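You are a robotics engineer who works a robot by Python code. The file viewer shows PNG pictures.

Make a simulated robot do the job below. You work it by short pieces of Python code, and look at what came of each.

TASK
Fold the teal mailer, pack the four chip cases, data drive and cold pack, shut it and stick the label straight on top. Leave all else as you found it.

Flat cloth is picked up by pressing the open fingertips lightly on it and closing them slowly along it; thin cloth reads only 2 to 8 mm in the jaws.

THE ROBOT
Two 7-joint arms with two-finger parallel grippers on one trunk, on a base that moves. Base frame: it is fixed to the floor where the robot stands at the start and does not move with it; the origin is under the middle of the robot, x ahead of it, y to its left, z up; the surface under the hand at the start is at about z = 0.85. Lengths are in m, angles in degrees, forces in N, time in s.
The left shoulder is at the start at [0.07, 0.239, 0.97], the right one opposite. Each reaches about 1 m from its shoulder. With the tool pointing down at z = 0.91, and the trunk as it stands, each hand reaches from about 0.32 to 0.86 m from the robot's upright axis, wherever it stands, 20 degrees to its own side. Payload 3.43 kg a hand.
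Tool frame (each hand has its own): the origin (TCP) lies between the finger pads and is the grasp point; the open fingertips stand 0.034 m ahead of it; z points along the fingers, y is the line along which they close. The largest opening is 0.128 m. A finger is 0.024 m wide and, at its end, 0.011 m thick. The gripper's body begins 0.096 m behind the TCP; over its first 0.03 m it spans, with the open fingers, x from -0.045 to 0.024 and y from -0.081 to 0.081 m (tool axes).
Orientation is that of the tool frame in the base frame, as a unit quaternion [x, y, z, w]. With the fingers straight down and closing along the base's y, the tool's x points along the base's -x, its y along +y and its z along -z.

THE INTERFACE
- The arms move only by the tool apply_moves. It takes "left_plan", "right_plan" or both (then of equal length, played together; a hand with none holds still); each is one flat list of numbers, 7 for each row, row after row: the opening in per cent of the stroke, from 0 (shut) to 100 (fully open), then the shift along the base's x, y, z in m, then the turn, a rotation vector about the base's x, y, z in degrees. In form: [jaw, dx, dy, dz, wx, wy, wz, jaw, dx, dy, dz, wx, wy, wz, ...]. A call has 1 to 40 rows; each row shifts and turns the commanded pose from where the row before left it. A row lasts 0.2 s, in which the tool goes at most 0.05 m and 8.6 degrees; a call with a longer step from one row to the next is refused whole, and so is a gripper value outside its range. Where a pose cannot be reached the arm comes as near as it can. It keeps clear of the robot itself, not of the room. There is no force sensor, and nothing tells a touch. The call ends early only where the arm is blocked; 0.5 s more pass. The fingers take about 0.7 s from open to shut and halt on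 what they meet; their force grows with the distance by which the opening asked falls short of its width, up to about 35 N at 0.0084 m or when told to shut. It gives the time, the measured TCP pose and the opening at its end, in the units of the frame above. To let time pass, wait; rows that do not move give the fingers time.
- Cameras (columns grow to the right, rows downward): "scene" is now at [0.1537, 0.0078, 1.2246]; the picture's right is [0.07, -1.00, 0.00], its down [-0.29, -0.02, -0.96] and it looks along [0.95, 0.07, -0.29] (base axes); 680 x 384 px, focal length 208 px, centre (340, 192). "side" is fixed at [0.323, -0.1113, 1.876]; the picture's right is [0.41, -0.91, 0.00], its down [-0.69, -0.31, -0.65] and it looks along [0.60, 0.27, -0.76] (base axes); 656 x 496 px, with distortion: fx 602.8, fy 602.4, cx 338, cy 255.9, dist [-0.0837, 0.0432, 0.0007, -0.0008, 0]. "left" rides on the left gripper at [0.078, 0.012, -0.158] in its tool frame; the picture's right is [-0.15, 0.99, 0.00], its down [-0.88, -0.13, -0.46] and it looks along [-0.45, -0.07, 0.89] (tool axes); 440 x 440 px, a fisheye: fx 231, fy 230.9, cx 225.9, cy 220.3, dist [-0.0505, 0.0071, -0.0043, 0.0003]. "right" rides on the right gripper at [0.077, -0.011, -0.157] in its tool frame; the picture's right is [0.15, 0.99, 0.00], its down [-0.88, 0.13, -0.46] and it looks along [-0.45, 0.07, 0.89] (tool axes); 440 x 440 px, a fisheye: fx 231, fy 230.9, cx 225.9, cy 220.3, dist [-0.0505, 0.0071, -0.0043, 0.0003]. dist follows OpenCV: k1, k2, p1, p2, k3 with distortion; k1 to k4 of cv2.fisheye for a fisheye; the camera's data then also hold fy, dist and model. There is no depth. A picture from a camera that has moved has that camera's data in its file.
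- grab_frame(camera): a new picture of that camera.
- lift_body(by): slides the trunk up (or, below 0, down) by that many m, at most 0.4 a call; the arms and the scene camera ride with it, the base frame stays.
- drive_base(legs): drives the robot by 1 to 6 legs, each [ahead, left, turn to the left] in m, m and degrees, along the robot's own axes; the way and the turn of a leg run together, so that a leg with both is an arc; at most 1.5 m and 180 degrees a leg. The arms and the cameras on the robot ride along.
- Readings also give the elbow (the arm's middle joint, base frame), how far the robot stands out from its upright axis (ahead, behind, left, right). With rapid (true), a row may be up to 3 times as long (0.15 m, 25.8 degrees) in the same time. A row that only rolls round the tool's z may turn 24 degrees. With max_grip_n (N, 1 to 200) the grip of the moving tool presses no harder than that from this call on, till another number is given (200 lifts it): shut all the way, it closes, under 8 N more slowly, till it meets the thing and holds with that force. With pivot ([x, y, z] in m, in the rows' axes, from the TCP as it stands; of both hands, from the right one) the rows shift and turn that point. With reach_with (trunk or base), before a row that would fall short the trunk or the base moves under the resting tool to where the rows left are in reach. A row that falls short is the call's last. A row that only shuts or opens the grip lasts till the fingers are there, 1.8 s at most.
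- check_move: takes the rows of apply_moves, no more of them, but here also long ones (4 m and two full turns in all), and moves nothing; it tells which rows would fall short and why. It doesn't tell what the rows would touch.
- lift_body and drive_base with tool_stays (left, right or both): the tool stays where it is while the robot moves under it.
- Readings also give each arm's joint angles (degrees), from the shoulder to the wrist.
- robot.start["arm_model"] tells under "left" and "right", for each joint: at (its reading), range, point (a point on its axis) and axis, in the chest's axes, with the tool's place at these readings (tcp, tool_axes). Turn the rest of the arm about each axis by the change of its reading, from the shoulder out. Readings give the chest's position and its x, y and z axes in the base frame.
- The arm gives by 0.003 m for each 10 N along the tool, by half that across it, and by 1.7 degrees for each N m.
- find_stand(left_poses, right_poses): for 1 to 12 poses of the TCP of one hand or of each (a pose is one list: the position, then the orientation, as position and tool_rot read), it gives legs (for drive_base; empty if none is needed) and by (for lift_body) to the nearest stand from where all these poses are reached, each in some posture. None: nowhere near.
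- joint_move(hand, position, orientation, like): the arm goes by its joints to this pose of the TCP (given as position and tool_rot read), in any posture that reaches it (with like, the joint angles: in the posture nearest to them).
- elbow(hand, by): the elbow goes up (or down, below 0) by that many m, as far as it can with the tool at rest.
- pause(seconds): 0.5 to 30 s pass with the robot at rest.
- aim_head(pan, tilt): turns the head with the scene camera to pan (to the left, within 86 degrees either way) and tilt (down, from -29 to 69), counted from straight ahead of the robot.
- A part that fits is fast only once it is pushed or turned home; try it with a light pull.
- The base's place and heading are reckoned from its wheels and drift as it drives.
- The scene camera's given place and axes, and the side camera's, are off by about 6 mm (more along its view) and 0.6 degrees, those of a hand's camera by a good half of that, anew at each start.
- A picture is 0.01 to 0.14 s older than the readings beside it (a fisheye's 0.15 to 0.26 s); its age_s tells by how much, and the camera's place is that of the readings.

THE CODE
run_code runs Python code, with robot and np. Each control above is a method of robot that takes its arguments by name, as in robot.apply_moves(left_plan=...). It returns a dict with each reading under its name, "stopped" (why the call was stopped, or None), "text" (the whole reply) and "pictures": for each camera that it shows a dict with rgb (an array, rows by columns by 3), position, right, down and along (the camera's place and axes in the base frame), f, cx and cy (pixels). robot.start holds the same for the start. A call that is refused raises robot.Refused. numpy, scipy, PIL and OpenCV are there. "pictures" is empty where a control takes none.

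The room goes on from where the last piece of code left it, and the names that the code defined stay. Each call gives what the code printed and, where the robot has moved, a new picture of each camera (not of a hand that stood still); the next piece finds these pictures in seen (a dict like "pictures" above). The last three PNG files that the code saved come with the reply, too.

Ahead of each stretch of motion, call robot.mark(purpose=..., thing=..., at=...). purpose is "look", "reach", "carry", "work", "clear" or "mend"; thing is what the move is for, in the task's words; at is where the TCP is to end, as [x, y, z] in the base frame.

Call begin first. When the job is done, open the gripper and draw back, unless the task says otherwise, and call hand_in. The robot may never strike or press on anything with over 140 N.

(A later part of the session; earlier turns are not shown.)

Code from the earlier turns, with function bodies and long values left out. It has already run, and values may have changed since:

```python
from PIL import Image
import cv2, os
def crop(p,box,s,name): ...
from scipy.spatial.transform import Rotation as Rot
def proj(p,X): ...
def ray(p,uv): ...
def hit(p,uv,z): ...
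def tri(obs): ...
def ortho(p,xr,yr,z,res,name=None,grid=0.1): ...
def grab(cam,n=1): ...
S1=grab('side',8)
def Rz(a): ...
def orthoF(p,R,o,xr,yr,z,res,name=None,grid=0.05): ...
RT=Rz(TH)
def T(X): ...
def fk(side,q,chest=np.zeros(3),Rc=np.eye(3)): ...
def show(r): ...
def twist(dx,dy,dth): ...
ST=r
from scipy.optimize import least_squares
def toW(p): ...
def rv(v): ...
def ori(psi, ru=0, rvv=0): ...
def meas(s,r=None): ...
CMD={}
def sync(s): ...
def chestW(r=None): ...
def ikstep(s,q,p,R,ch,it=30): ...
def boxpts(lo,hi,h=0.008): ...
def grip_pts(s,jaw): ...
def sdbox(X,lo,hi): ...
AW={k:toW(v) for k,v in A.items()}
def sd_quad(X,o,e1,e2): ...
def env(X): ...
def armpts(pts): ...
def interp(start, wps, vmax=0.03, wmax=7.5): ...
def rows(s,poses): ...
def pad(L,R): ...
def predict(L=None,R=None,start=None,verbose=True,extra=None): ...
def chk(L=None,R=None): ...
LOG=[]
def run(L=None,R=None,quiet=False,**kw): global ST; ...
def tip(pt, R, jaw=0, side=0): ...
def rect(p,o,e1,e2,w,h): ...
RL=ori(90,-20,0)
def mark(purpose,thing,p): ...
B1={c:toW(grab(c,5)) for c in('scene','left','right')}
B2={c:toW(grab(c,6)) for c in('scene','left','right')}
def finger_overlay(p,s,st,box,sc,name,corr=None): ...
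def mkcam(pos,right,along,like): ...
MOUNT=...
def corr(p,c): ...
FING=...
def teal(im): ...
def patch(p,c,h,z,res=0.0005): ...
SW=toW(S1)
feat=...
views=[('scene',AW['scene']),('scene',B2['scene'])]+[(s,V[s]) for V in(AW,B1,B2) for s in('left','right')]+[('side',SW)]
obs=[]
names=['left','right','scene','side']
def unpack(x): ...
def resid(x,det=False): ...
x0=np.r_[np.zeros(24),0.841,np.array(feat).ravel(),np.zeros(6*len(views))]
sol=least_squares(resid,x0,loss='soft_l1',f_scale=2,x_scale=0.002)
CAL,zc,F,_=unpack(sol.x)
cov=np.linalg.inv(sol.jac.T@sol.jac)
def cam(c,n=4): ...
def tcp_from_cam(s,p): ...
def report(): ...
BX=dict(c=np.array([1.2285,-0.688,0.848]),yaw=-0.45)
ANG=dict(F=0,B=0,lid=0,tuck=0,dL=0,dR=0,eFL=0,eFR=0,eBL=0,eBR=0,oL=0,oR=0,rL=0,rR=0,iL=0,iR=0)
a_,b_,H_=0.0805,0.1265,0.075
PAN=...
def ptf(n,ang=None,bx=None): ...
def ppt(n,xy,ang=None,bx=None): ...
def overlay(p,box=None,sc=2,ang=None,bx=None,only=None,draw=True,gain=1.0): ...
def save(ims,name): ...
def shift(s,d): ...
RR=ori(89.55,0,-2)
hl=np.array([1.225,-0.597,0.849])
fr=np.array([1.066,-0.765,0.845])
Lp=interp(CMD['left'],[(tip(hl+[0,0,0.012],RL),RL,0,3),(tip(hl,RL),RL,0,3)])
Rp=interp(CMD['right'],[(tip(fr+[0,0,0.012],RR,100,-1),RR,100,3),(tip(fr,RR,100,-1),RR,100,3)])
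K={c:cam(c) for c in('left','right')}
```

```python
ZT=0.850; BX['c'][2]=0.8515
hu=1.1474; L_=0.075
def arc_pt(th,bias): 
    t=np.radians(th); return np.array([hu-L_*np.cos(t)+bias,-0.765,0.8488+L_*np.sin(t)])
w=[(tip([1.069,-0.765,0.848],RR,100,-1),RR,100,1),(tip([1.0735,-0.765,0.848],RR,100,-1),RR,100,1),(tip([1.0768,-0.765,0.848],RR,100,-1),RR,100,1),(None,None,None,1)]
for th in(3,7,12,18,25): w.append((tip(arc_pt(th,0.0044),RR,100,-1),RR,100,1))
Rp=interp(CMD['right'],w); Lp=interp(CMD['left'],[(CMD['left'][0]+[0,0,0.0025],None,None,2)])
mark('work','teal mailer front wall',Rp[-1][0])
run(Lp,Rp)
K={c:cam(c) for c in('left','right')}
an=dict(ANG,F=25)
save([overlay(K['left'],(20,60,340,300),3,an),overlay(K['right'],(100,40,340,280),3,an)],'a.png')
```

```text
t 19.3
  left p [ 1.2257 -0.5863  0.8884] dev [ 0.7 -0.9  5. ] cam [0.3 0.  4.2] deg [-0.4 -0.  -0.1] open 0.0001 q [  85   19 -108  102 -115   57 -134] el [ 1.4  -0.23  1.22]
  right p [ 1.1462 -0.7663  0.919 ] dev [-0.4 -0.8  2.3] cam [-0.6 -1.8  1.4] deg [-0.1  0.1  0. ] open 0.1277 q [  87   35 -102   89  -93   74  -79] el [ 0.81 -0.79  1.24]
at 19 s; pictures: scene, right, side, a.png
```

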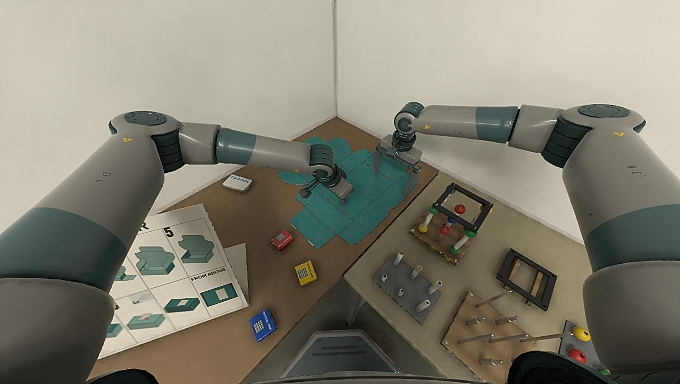

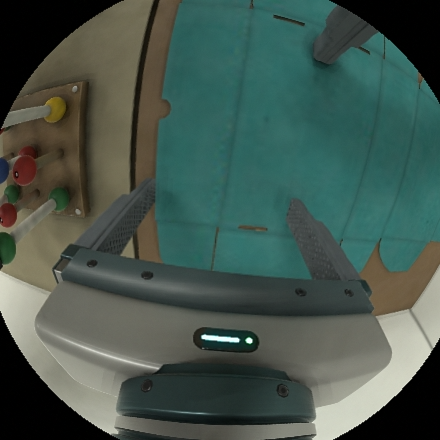

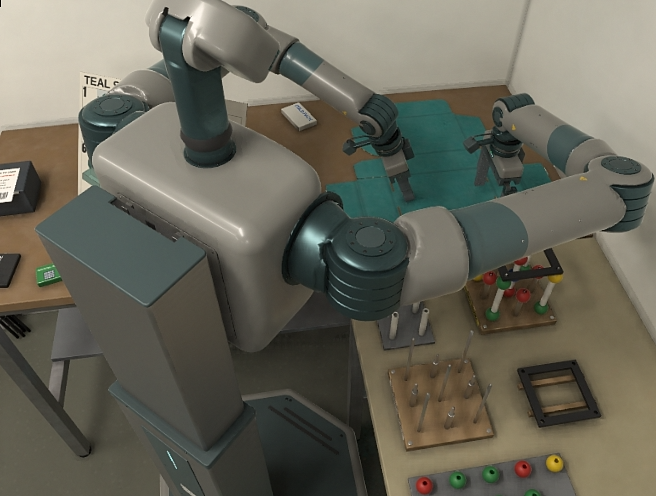

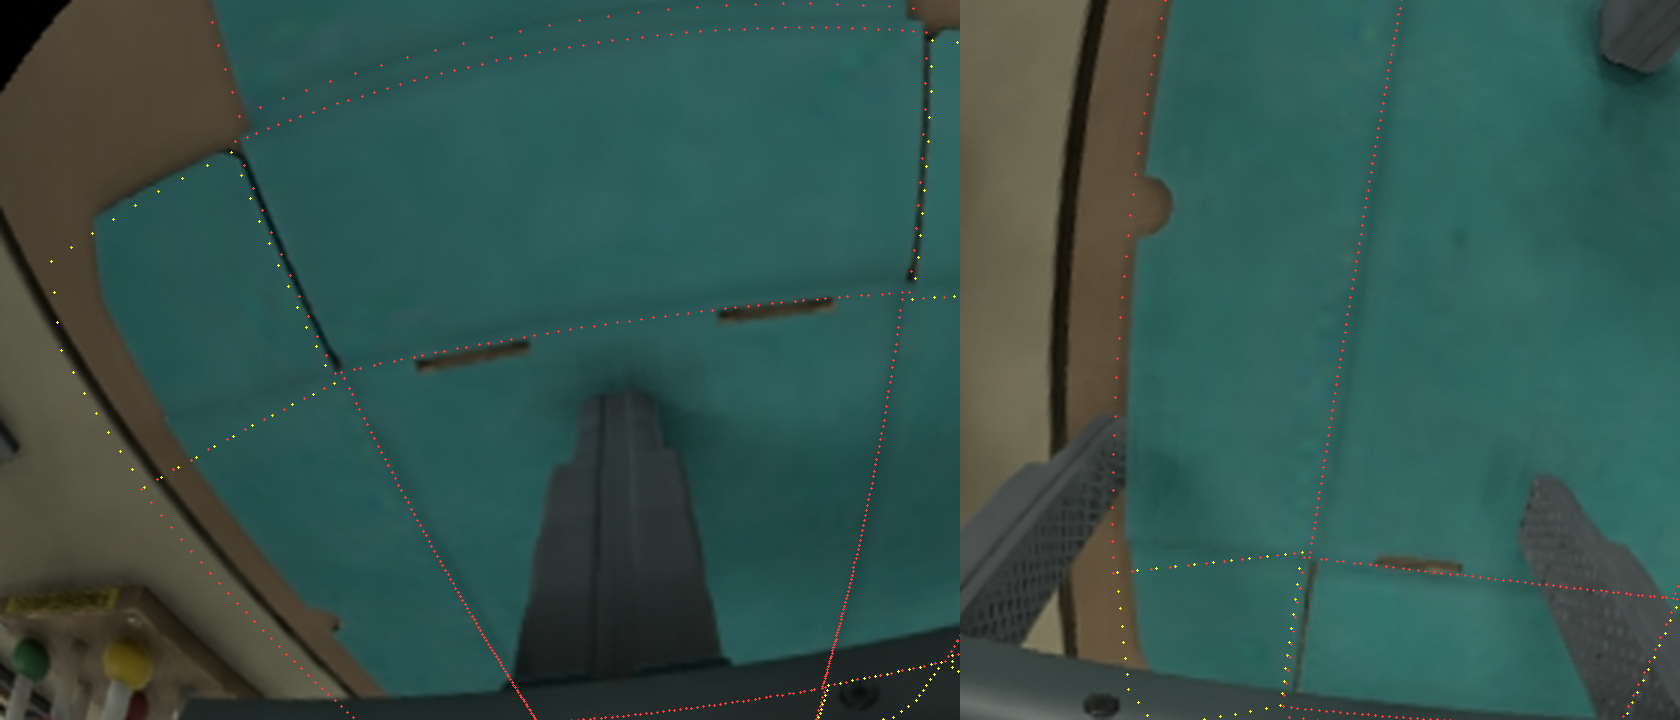

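```python
def px(box,sc,x,y,xo=0): return np.array([(x-xo+0.5)/sc+box[0]-0.5,(y+0.5)/sc+box[1]-0.5])
def fit(params,cs,apply=True,prior=None):
    # cs: (cam,panel,xy,uv) point or (cam,panel,(xy0,xy1),uv) line
    def mk(x):
        an=dict(ANG); bx=dict(BX); bx['c']=BX['c'].copy()
        for k,v in zip(params,x):
            if k in('x','y','z'): bx['c']['xyz'.index(k)]=v/1000
            elif k=='yaw': bx['yaw']=v
            else: an[k]=v
        return an,bx
    x0=np.array([BX['c']['xyz'.index(k)]*1000 if k in('x','y','z') else BX['yaw'] if k=='yaw' else ANG[k] for k in params],float)
    def f(x):
        an,bx=mk(x); r=[]
        for p,n,xy,uv in cs:
            xy=np.asarray(xy,float)
            if xy.ndim==1: r+=list(proj(p,ppt(n,xy,an,bx))-uv)
            else:
                X=ppt(n,xy,an,bx)-p['position']; nn=np.cross(X[0],X[1]); nn/=np.linalg.norm(nn); r.append(float(ray(p,uv)[0]@nn)*p['f'])
        return np.r_[r,(x-x0)*0.01]
    s=least_squares(f,x0); an,bx=mk(s.x); sd=np.sqrt(np.diag(np.linalg.inv(s.jac.T@s.jac)))*0.7
    print({k:(round(v,1),round(e,1)) for k,v,e in zip(params,s.x,sd)},'res',s.fun[:-len(x0)].round(1))
    if apply: ANG.update(an); BX.update(bx)
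    return an,bx
bl=(20,60,340,300); br=(100,40,340,280)
cs=[(K['left'],'base',(-.043,.122),px(bl,3,473,356)),(K['left'],'base',(.043,.122),px(bl,3,776,310)),(K['right'],'base',(-.043,-.122),px(br,3,1419,565,960)),
    (K['right'],'base',(-.043,.122),np.array([289,19.5]))]
fit(['x','y','z','yaw'],cs)
K['scene']=cam('scene')
save([overlay(K['left'],(20,20,420,300),2.2),overlay(K['right'],(100,0,440,290),2.2)],'a.png')
save([overlay(K['scene'],(260,120,440,260),6)],'b.png')
print(ST['chest position'],ST['robot x, y, heading'])
```

```text
{'x': (np.float64(1231.8), np.float64(0.4)), 'y': (np.float64(-689.0), np.float64(0.5)), 'z': (np.float64(848.6), np.float64(0.8)), 'yaw': (np.float64(0.5), np.float64(0.2))} res [ 0.   0.7  0.6  0.4  0.3 -1.6 -0.7  0.2]
[0.7693, 0.3022, 1.2688] [0.7717, 0.3036, -11.3]
at 19 s; pictures: a.png, b.png
```

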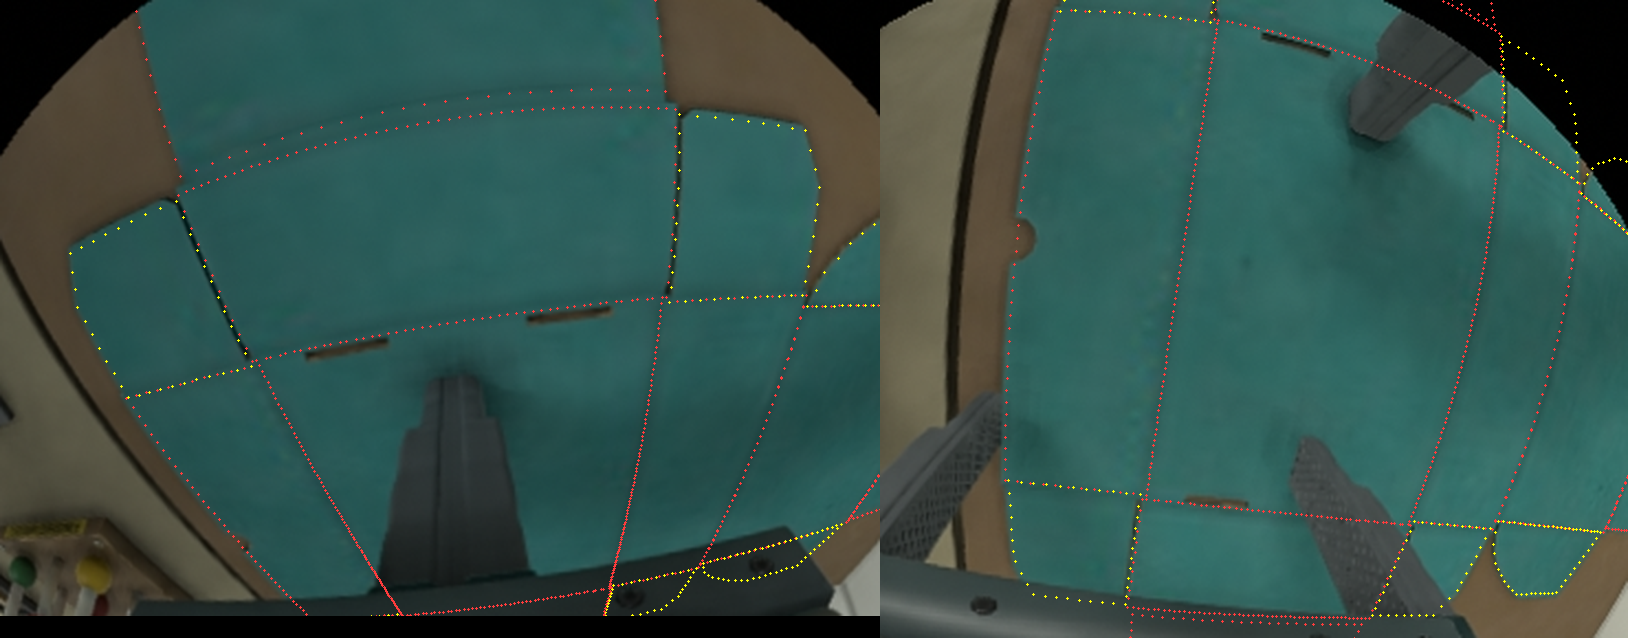

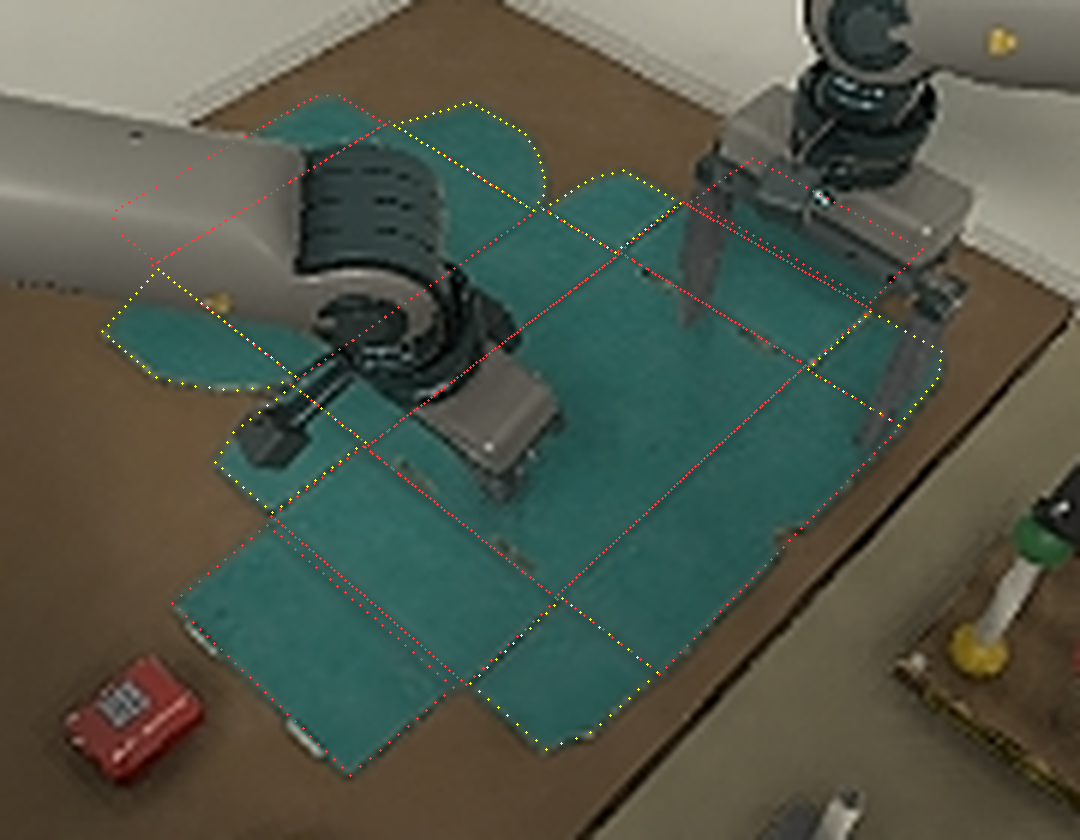

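```python
BX['c'][2]=0.849
hl=np.array([1.258,-0.603,0.851]); RR=ori(90.5,0,-2)
cl=CMD['left'][0]
Lp=interp(CMD['left'],[(cl+[0.002,0,0.010],None,0,1),(tip(hl+[0,0,0.011],RL),None,58,3),(tip(hl,RL),None,58,2)])
fr=np.array([1.071,-0.722,0.848])
Rp=interp(CMD['right'],[(tip(fr+[0,0,0.008],RR,100,-1),RR,100,4),(tip(fr,RR,100,-1),RR,100,2)])
hu=1.1516
def arc_pt(th,bias): 
    t=np.radians(th); return np.array([hu-L_*np.cos(t)+bias,-0.722,0.8484+L_*np.sin(t)])
w=[(tip([1.0775,-0.722,0.848],RR,100,-1),RR,100,1),(tip([1.0816,-0.722,0.848],RR,100,-1),RR,100,1),(None,None,None,1)]
for th in(3,7,12,18,25): w.append((tip(arc_pt(th,0.0052),RR,100,-1),RR,100,1))
Rp2=interp(Rp[-1],w)
predict(Lp,Rp+Rp2)
mark('mend','teal mailer front wall',Rp[-1][0])
run(Lp,Rp)
K={c:cam(c) for c in('left','right')}
save([overlay(K['left'],(20,60,340,300),3),overlay(K['right'],(100,40,340,280),3)],'a.png')
```

```text
rows 14 close: {'larm:sign': (0.046, 5), 'hands': (0.039, 8)}
  left q [  84.   20. -108.   97. -111.   55. -141.] elbow [ 1.403 -0.227  1.219] ikerr 0.0
  right q [  86.   33. -103.   93.  -94.   74.  -73.] elbow [ 0.823 -0.786  1.238] ikerr 0.0001
t 21.1
  left p [ 1.2581 -0.5933  0.8893] dev [ 0.1 -1.9  6.4] cam [-0.2 -0.   4.8] deg [-0.4 -0.  -0.1] open 0.0745 q [  85   21 -108   98 -112   55 -140] el [ 1.4  -0.22  1.23]
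  right p [ 1.1332 -0.7216  0.8873] dev [-0.6 -0.1  3.1] cam [ 0.8 -1.6  2. ] deg [ 0.1 -0.  -0.2] open 0.1277 q [  84   35 -104   96  -97   71  -72] el [ 0.81 -0.79  1.23]
at 21 s; pictures: scene, right, left, side, a.png
```

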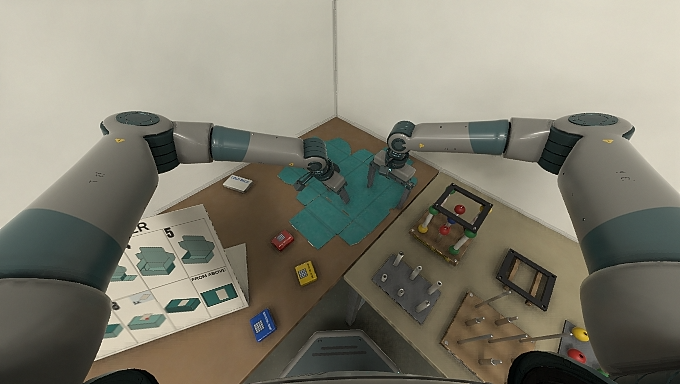

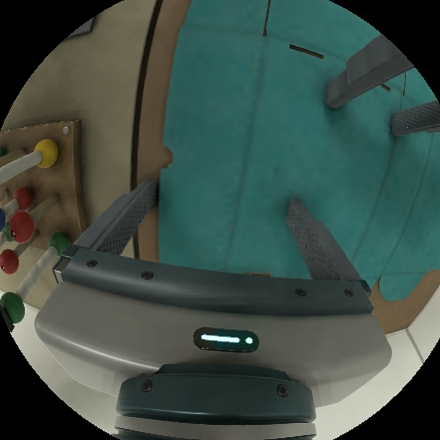

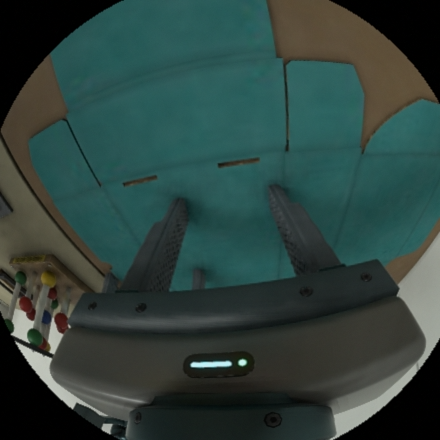

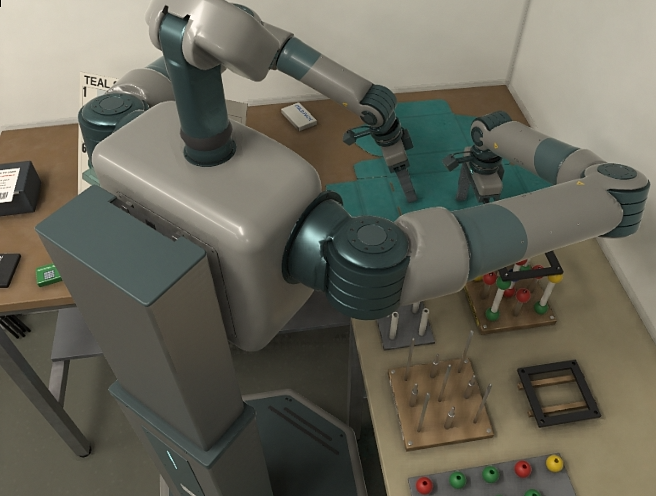

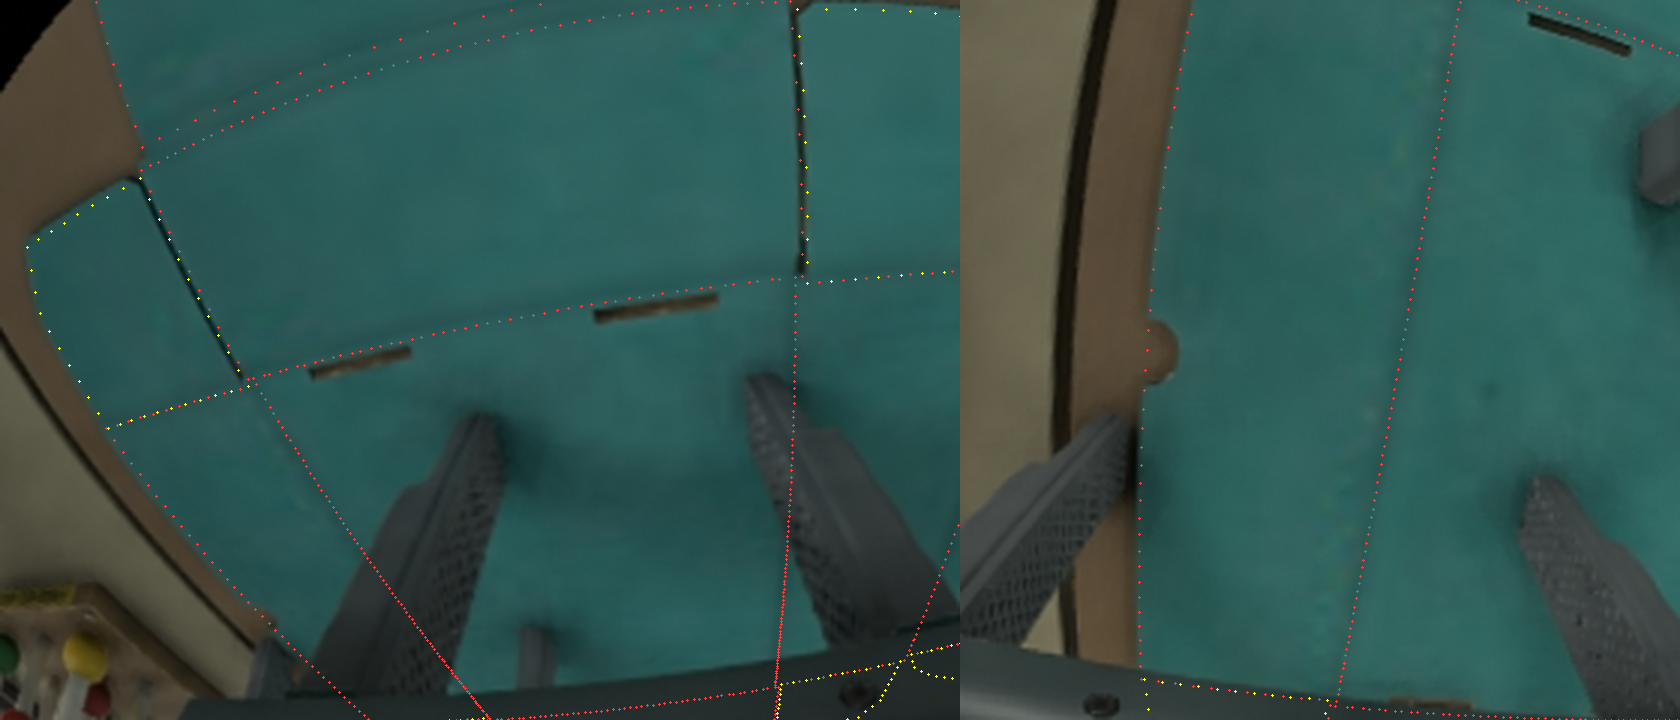

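```python
mark('work','teal mailer front wall',Rp2[-1][0])
run(None,Rp2)
K={c:cam(c) for c in('left','right')}
an=dict(ANG,F=25)
save([overlay(K['left'],(20,60,340,300),3,an),overlay(K['right'],(100,40,340,280),3,an)],'a.png')
```

```text
t 23.2
  left p [ 1.2608 -0.5936  0.8876] dev [ 2.8 -2.2  4.7] cam [ 0.7 -1.   5.8] deg [-0.5 -0.   0.3] open 0.0745 q [  85   21 -108   98 -112   55 -140] el [ 1.41 -0.22  1.22]
  right p [ 1.1525 -0.7213  0.9197] dev [0.9 0.1 3.4] cam [-0.8 -1.3  2.1] deg [0.1 0.1 0.1] open 0.1277 q [  87   33 -103   94  -94   74  -73] el [ 0.82 -0.79  1.24]
at 23 s; pictures: scene, right, side, a.png
```

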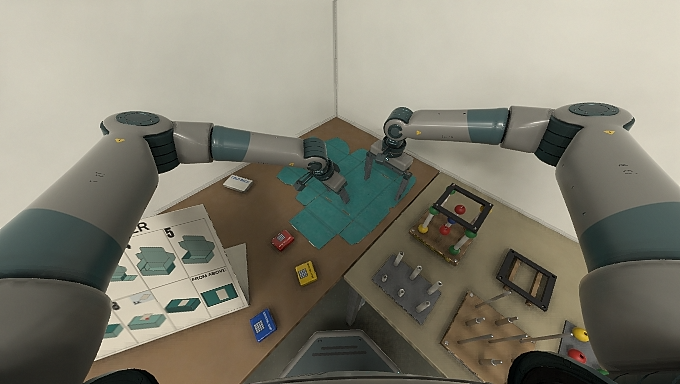

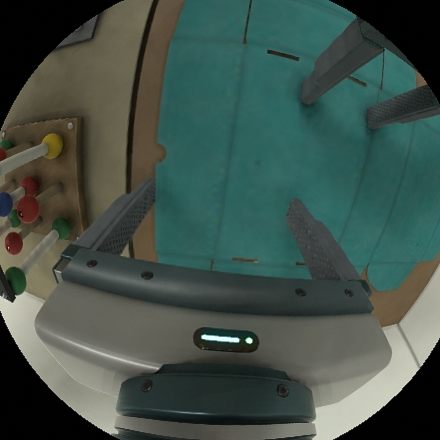

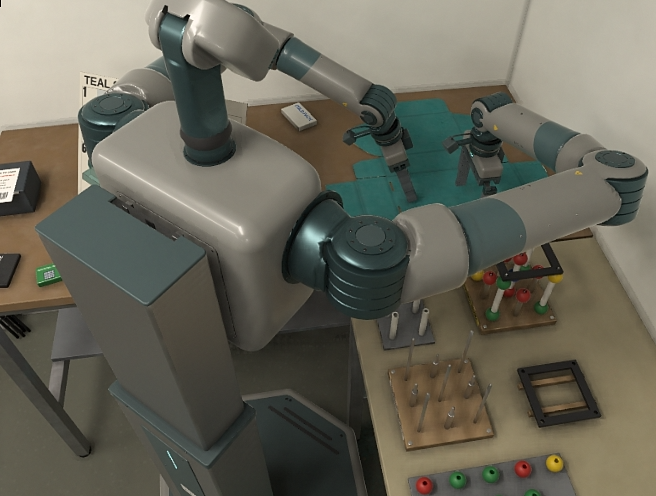

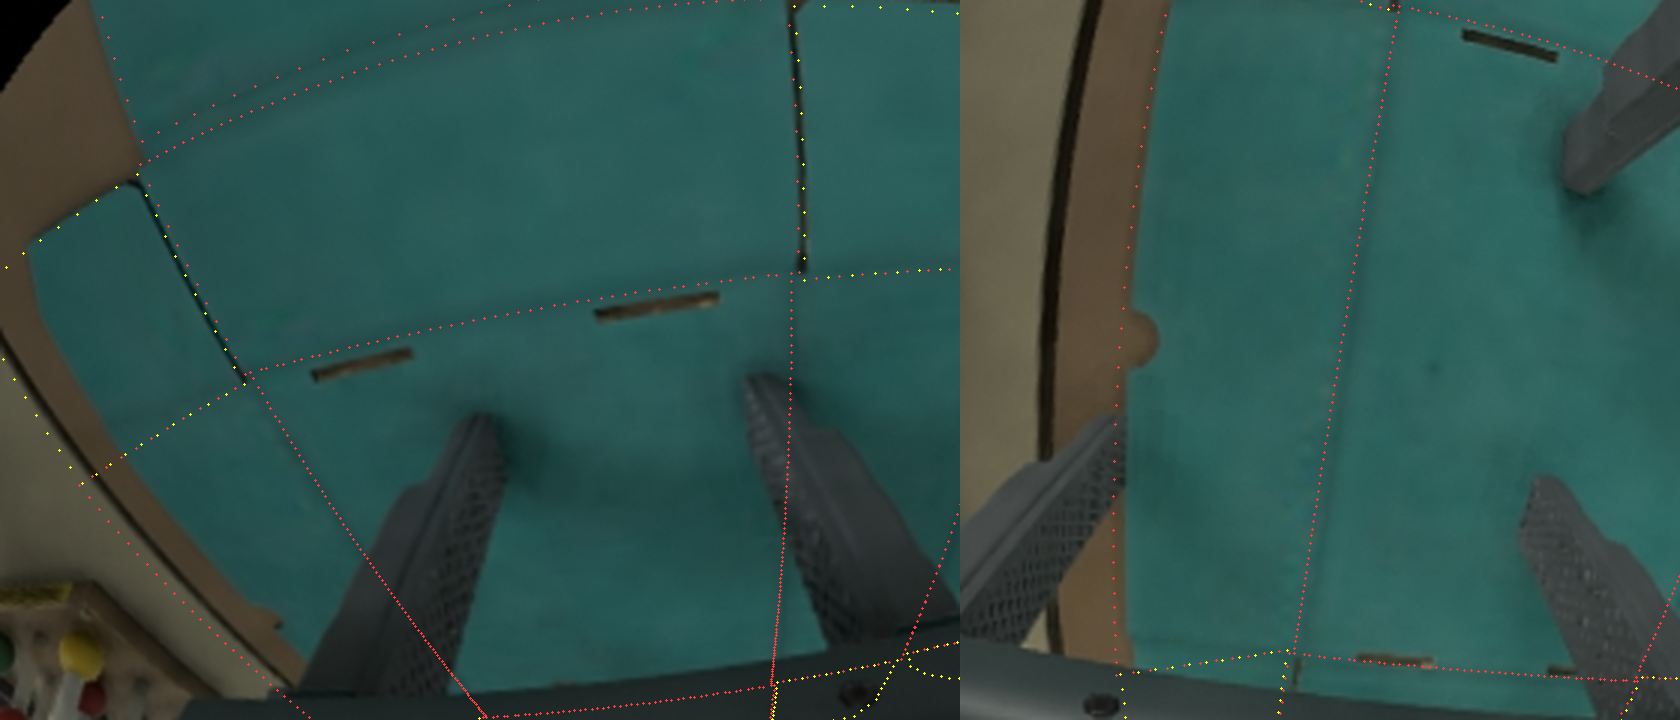

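```python
for l in LOG: print(l['time'],T(l['chest position']),(RT.T@np.array(l['chest axes'][2])).round(4),l['trunk travel left (down, up)'],l['robot x, y, heading'])
ch=chestW()
for s in('left','right'):
    p,R,pts,ax=fk(s,ST[s+'_joint angles'],*ch); print(s,p-meas(s)[0])
K={c:cam(c,10) for c in('left','right')}
save([overlay(K['left'],(110,150,270,200),10,draw=False,gain=1.8)],'a.png')
save([overlay(K['right'],(135,130,195,220),10,draw=False,gain=1.8),overlay(K['right'],(255,35,335,125),10,draw=False,gain=1.8)],'b.png')
save([overlay(K['left'],(0,100,160,310),5,draw=False,gain=1.8)],'c.png')
```

```text
13.5 [ 0.8126 -0.159   1.2655] [ 0.003  -0.0032  1.    ] [-0.747, 0.193] [0.7716, 0.3035, -11.3]
15.5 [ 0.8131 -0.1604  1.2686] [ 0.003  -0.0039  1.    ] [-0.747, 0.193] [0.7716, 0.3036, -11.3]
17.0 [ 0.8119 -0.1577  1.2698] [ 0.0017 -0.0022  1.    ] [-0.747, 0.193] [0.7716, 0.3036, -11.3]
19.3 [ 0.8112 -0.1585  1.2688] [ 0.0022 -0.0027  1.    ] [-0.747, 0.193] [0.7717, 0.3036, -11.3]
21.1 [ 0.8116 -0.1579  1.2706] [ 0.0023 -0.0029  1.    ] [-0.747, 0.193] [0.7716, 0.3036, -11.3]
23.2 [ 0.8121 -0.1578  1.2706] [ 0.0026 -0.0027  1.    ] [-0.747, 0.193] [0.7717, 0.3036, -11.3]
left [-0.0028  0.0035  0.0039]
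right [-0.0022  0.0016  0.0025]
at 23 s; pictures: a.png, b.png, c.png
```

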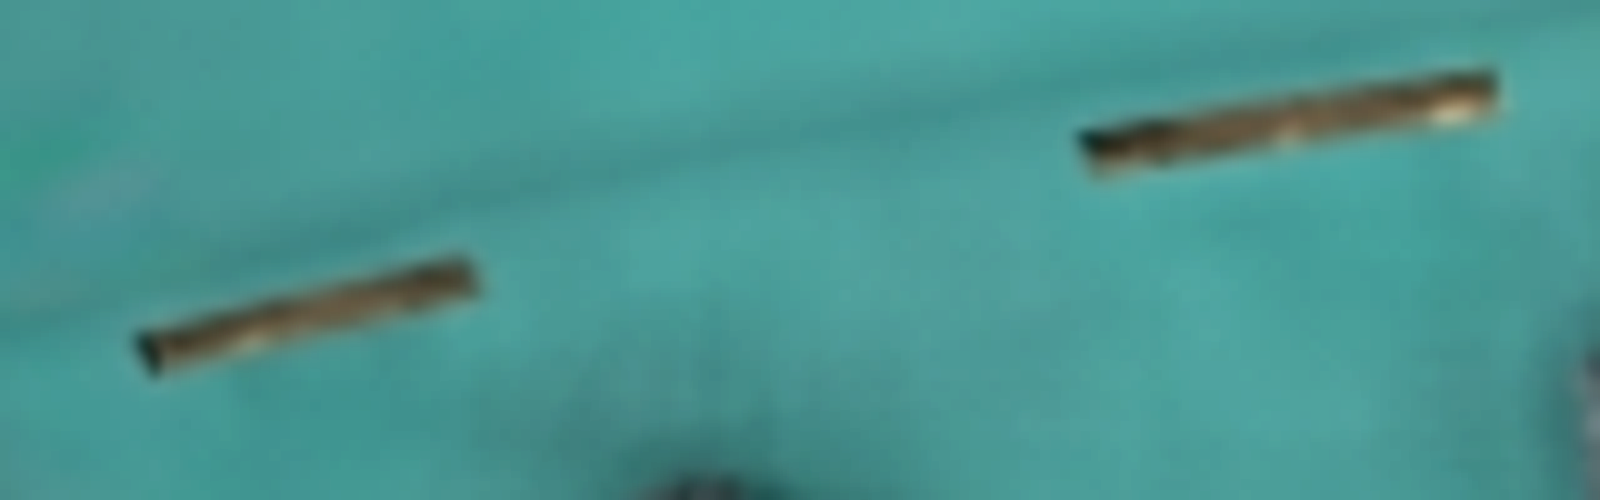

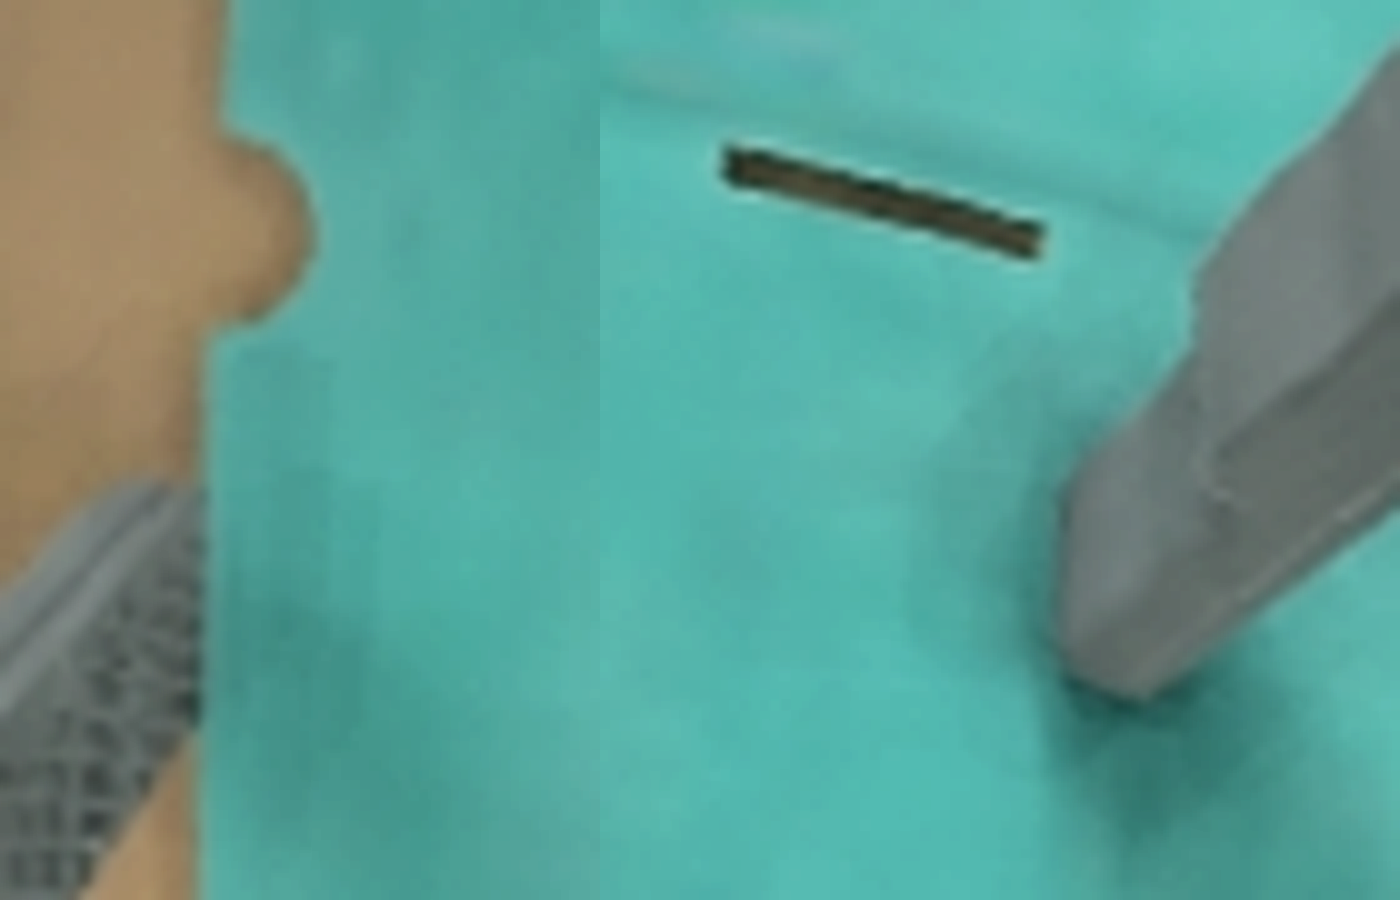

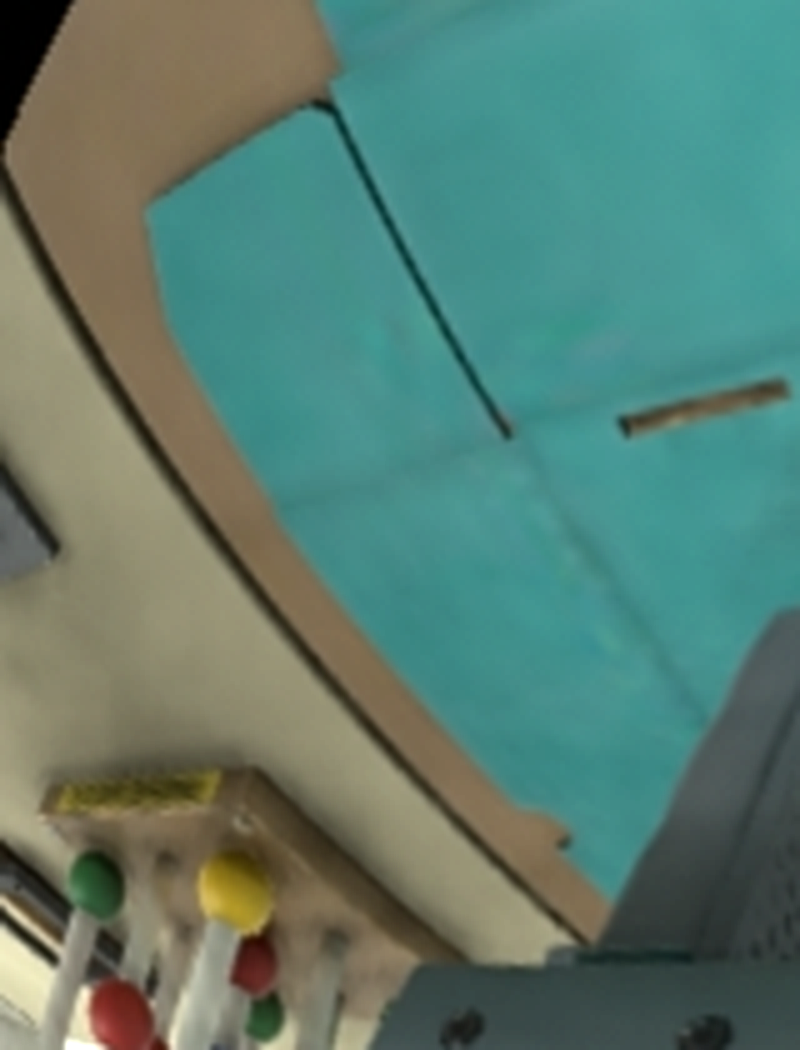

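```python
RR=ori(90.8,0,-2.5)
fr=np.array([1.072,-0.722,0.8415])
Rp=interp(CMD['right'],[(tip(fr+[0,0,0.014],RR,100,-1),RR,100,2),(tip(fr,RR,100,-1),RR,100,3)])
Lp=interp(CMD['left'],[(CMD['left'][0]+[0,0,-0.003],None,None,5)])
mark('mend','teal mailer front wall',Rp[-1][0])
run(Lp,Rp)
def lowest(s,jaw=None):
    p,R=meas(s); p2,_=tcp_from_cam(s,toW(robot.grab_frame(camera=s)['pictures'][s])); p=(p+p2)/2; o=ST[s+'_opening']/2
    return [(np.array([[x,g*y,0.034] for x in(-.012,.012) for y in(o,o+.011)])@R.T+p)[:,2].min().round(4) for g in(-1,1)]
print(lowest('left'),lowest('right'),T(ST['chest position']),RT.T@np.array(ST['chest axes'][2]))
K={c:cam(c) for c in('left','right')}
save([overlay(K['left'],(20,60,340,300),3),overlay(K['right'],(100,40,340,280),3)],'a.png')
```

```text
t 24.7
  left p [ 1.2609 -0.5935  0.8876] dev [ 2.9 -2.1  7.7] cam [ 0.7 -1.   8.8] deg [-0.6 -0.1  0.3] open 0.0745 q [  85   21 -107   99 -112   56 -140] el [ 1.4  -0.23  1.22]
  right p [ 1.1346 -0.7216  0.8857] dev [ 0.1 -0.5  7.4] cam [-0.  -0.6  5.4] deg [ 0.1  1.1 -0.1] open 0.1276 q [  86   34 -105   95  -96   72  -72] el [ 0.81 -0.79  1.23]
[np.float64(0.8521), np.float64(0.8522)] [np.float64(0.8489), np.float64(0.8522)] [ 0.8126 -0.1572  1.2636] [ 0.0019 -0.0016  1.    ]
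at 25 s; pictures: scene, right, side, a.png
```

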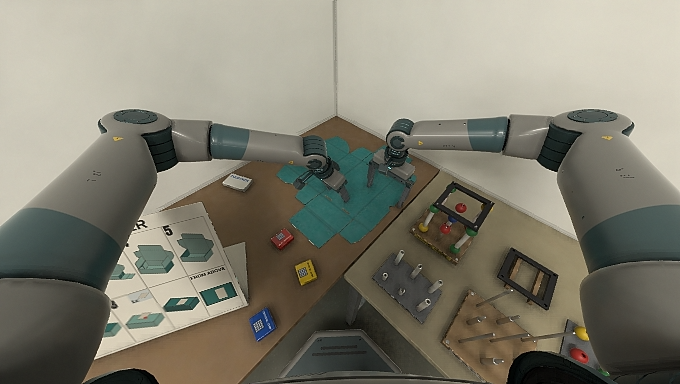

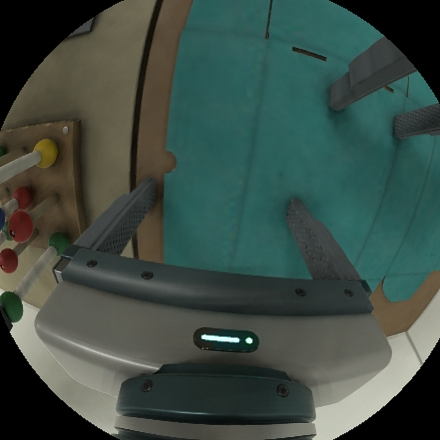

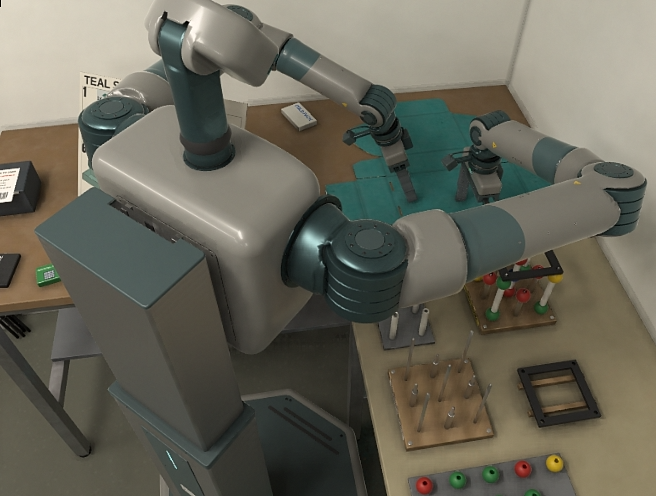

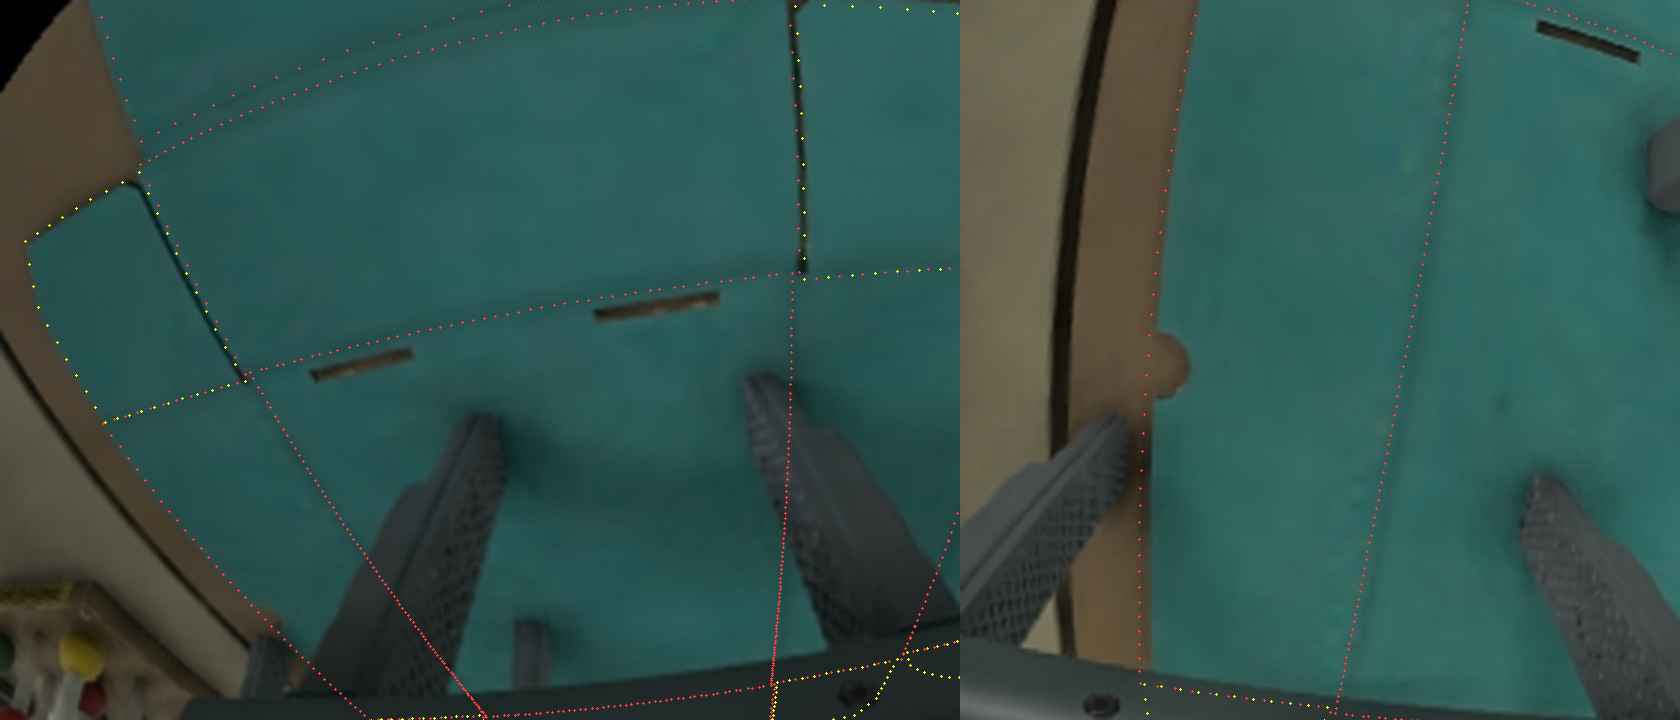

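```python
K0=K
Rp=interp(CMD['right'],[(tip([1.080,-0.722,0.8425],RR,100,-1),RR,100,2),(tip([1.0875,-0.722,0.843],RR,100,-1),RR,100,2)])
Lp=interp(CMD['left'],[(CMD['left'][0]+[0,0,-0.002],None,None,1)])
mark('work','teal mailer front wall',Rp[-1][0])
run(Lp,Rp)
print(lowest('left'),lowest('right'))
K={c:cam(c) for c in('left','right')}
save([overlay(K['left'],(20,60,340,300),3),overlay(K['right'],(100,40,340,280),3)],'a.png')
save([overlay(K['right'],(125,140,195,220),10,draw=False,gain=1.8),overlay(K['left'],(70,230,150,310),10,draw=False,gain=2)],'b.png')
```

```text
t 25.8
  left p [ 1.261  -0.5936  0.8875] dev [ 3.  -2.2  9.6] cam [ 0.7 -1.1 10.7] deg [-0.5 -0.2  0.3] open 0.0745 q [  85   21 -107   98 -111   55 -140] el [ 1.41 -0.22  1.22]
  right p [ 1.1438 -0.7224  0.8863] dev [-6.2 -1.3  6.5] cam [-6.7 -0.3  4.1] deg [ 0.1  1.2 -0. ] open 0.1277 q [  85   33 -105   93  -96   72  -73] el [ 0.82 -0.78  1.23]
[np.float64(0.8519), np.float64(0.8521)] [np.float64(0.8494), np.float64(0.8525)]
at 26 s; pictures: scene, right, side, a.png, b.png
```

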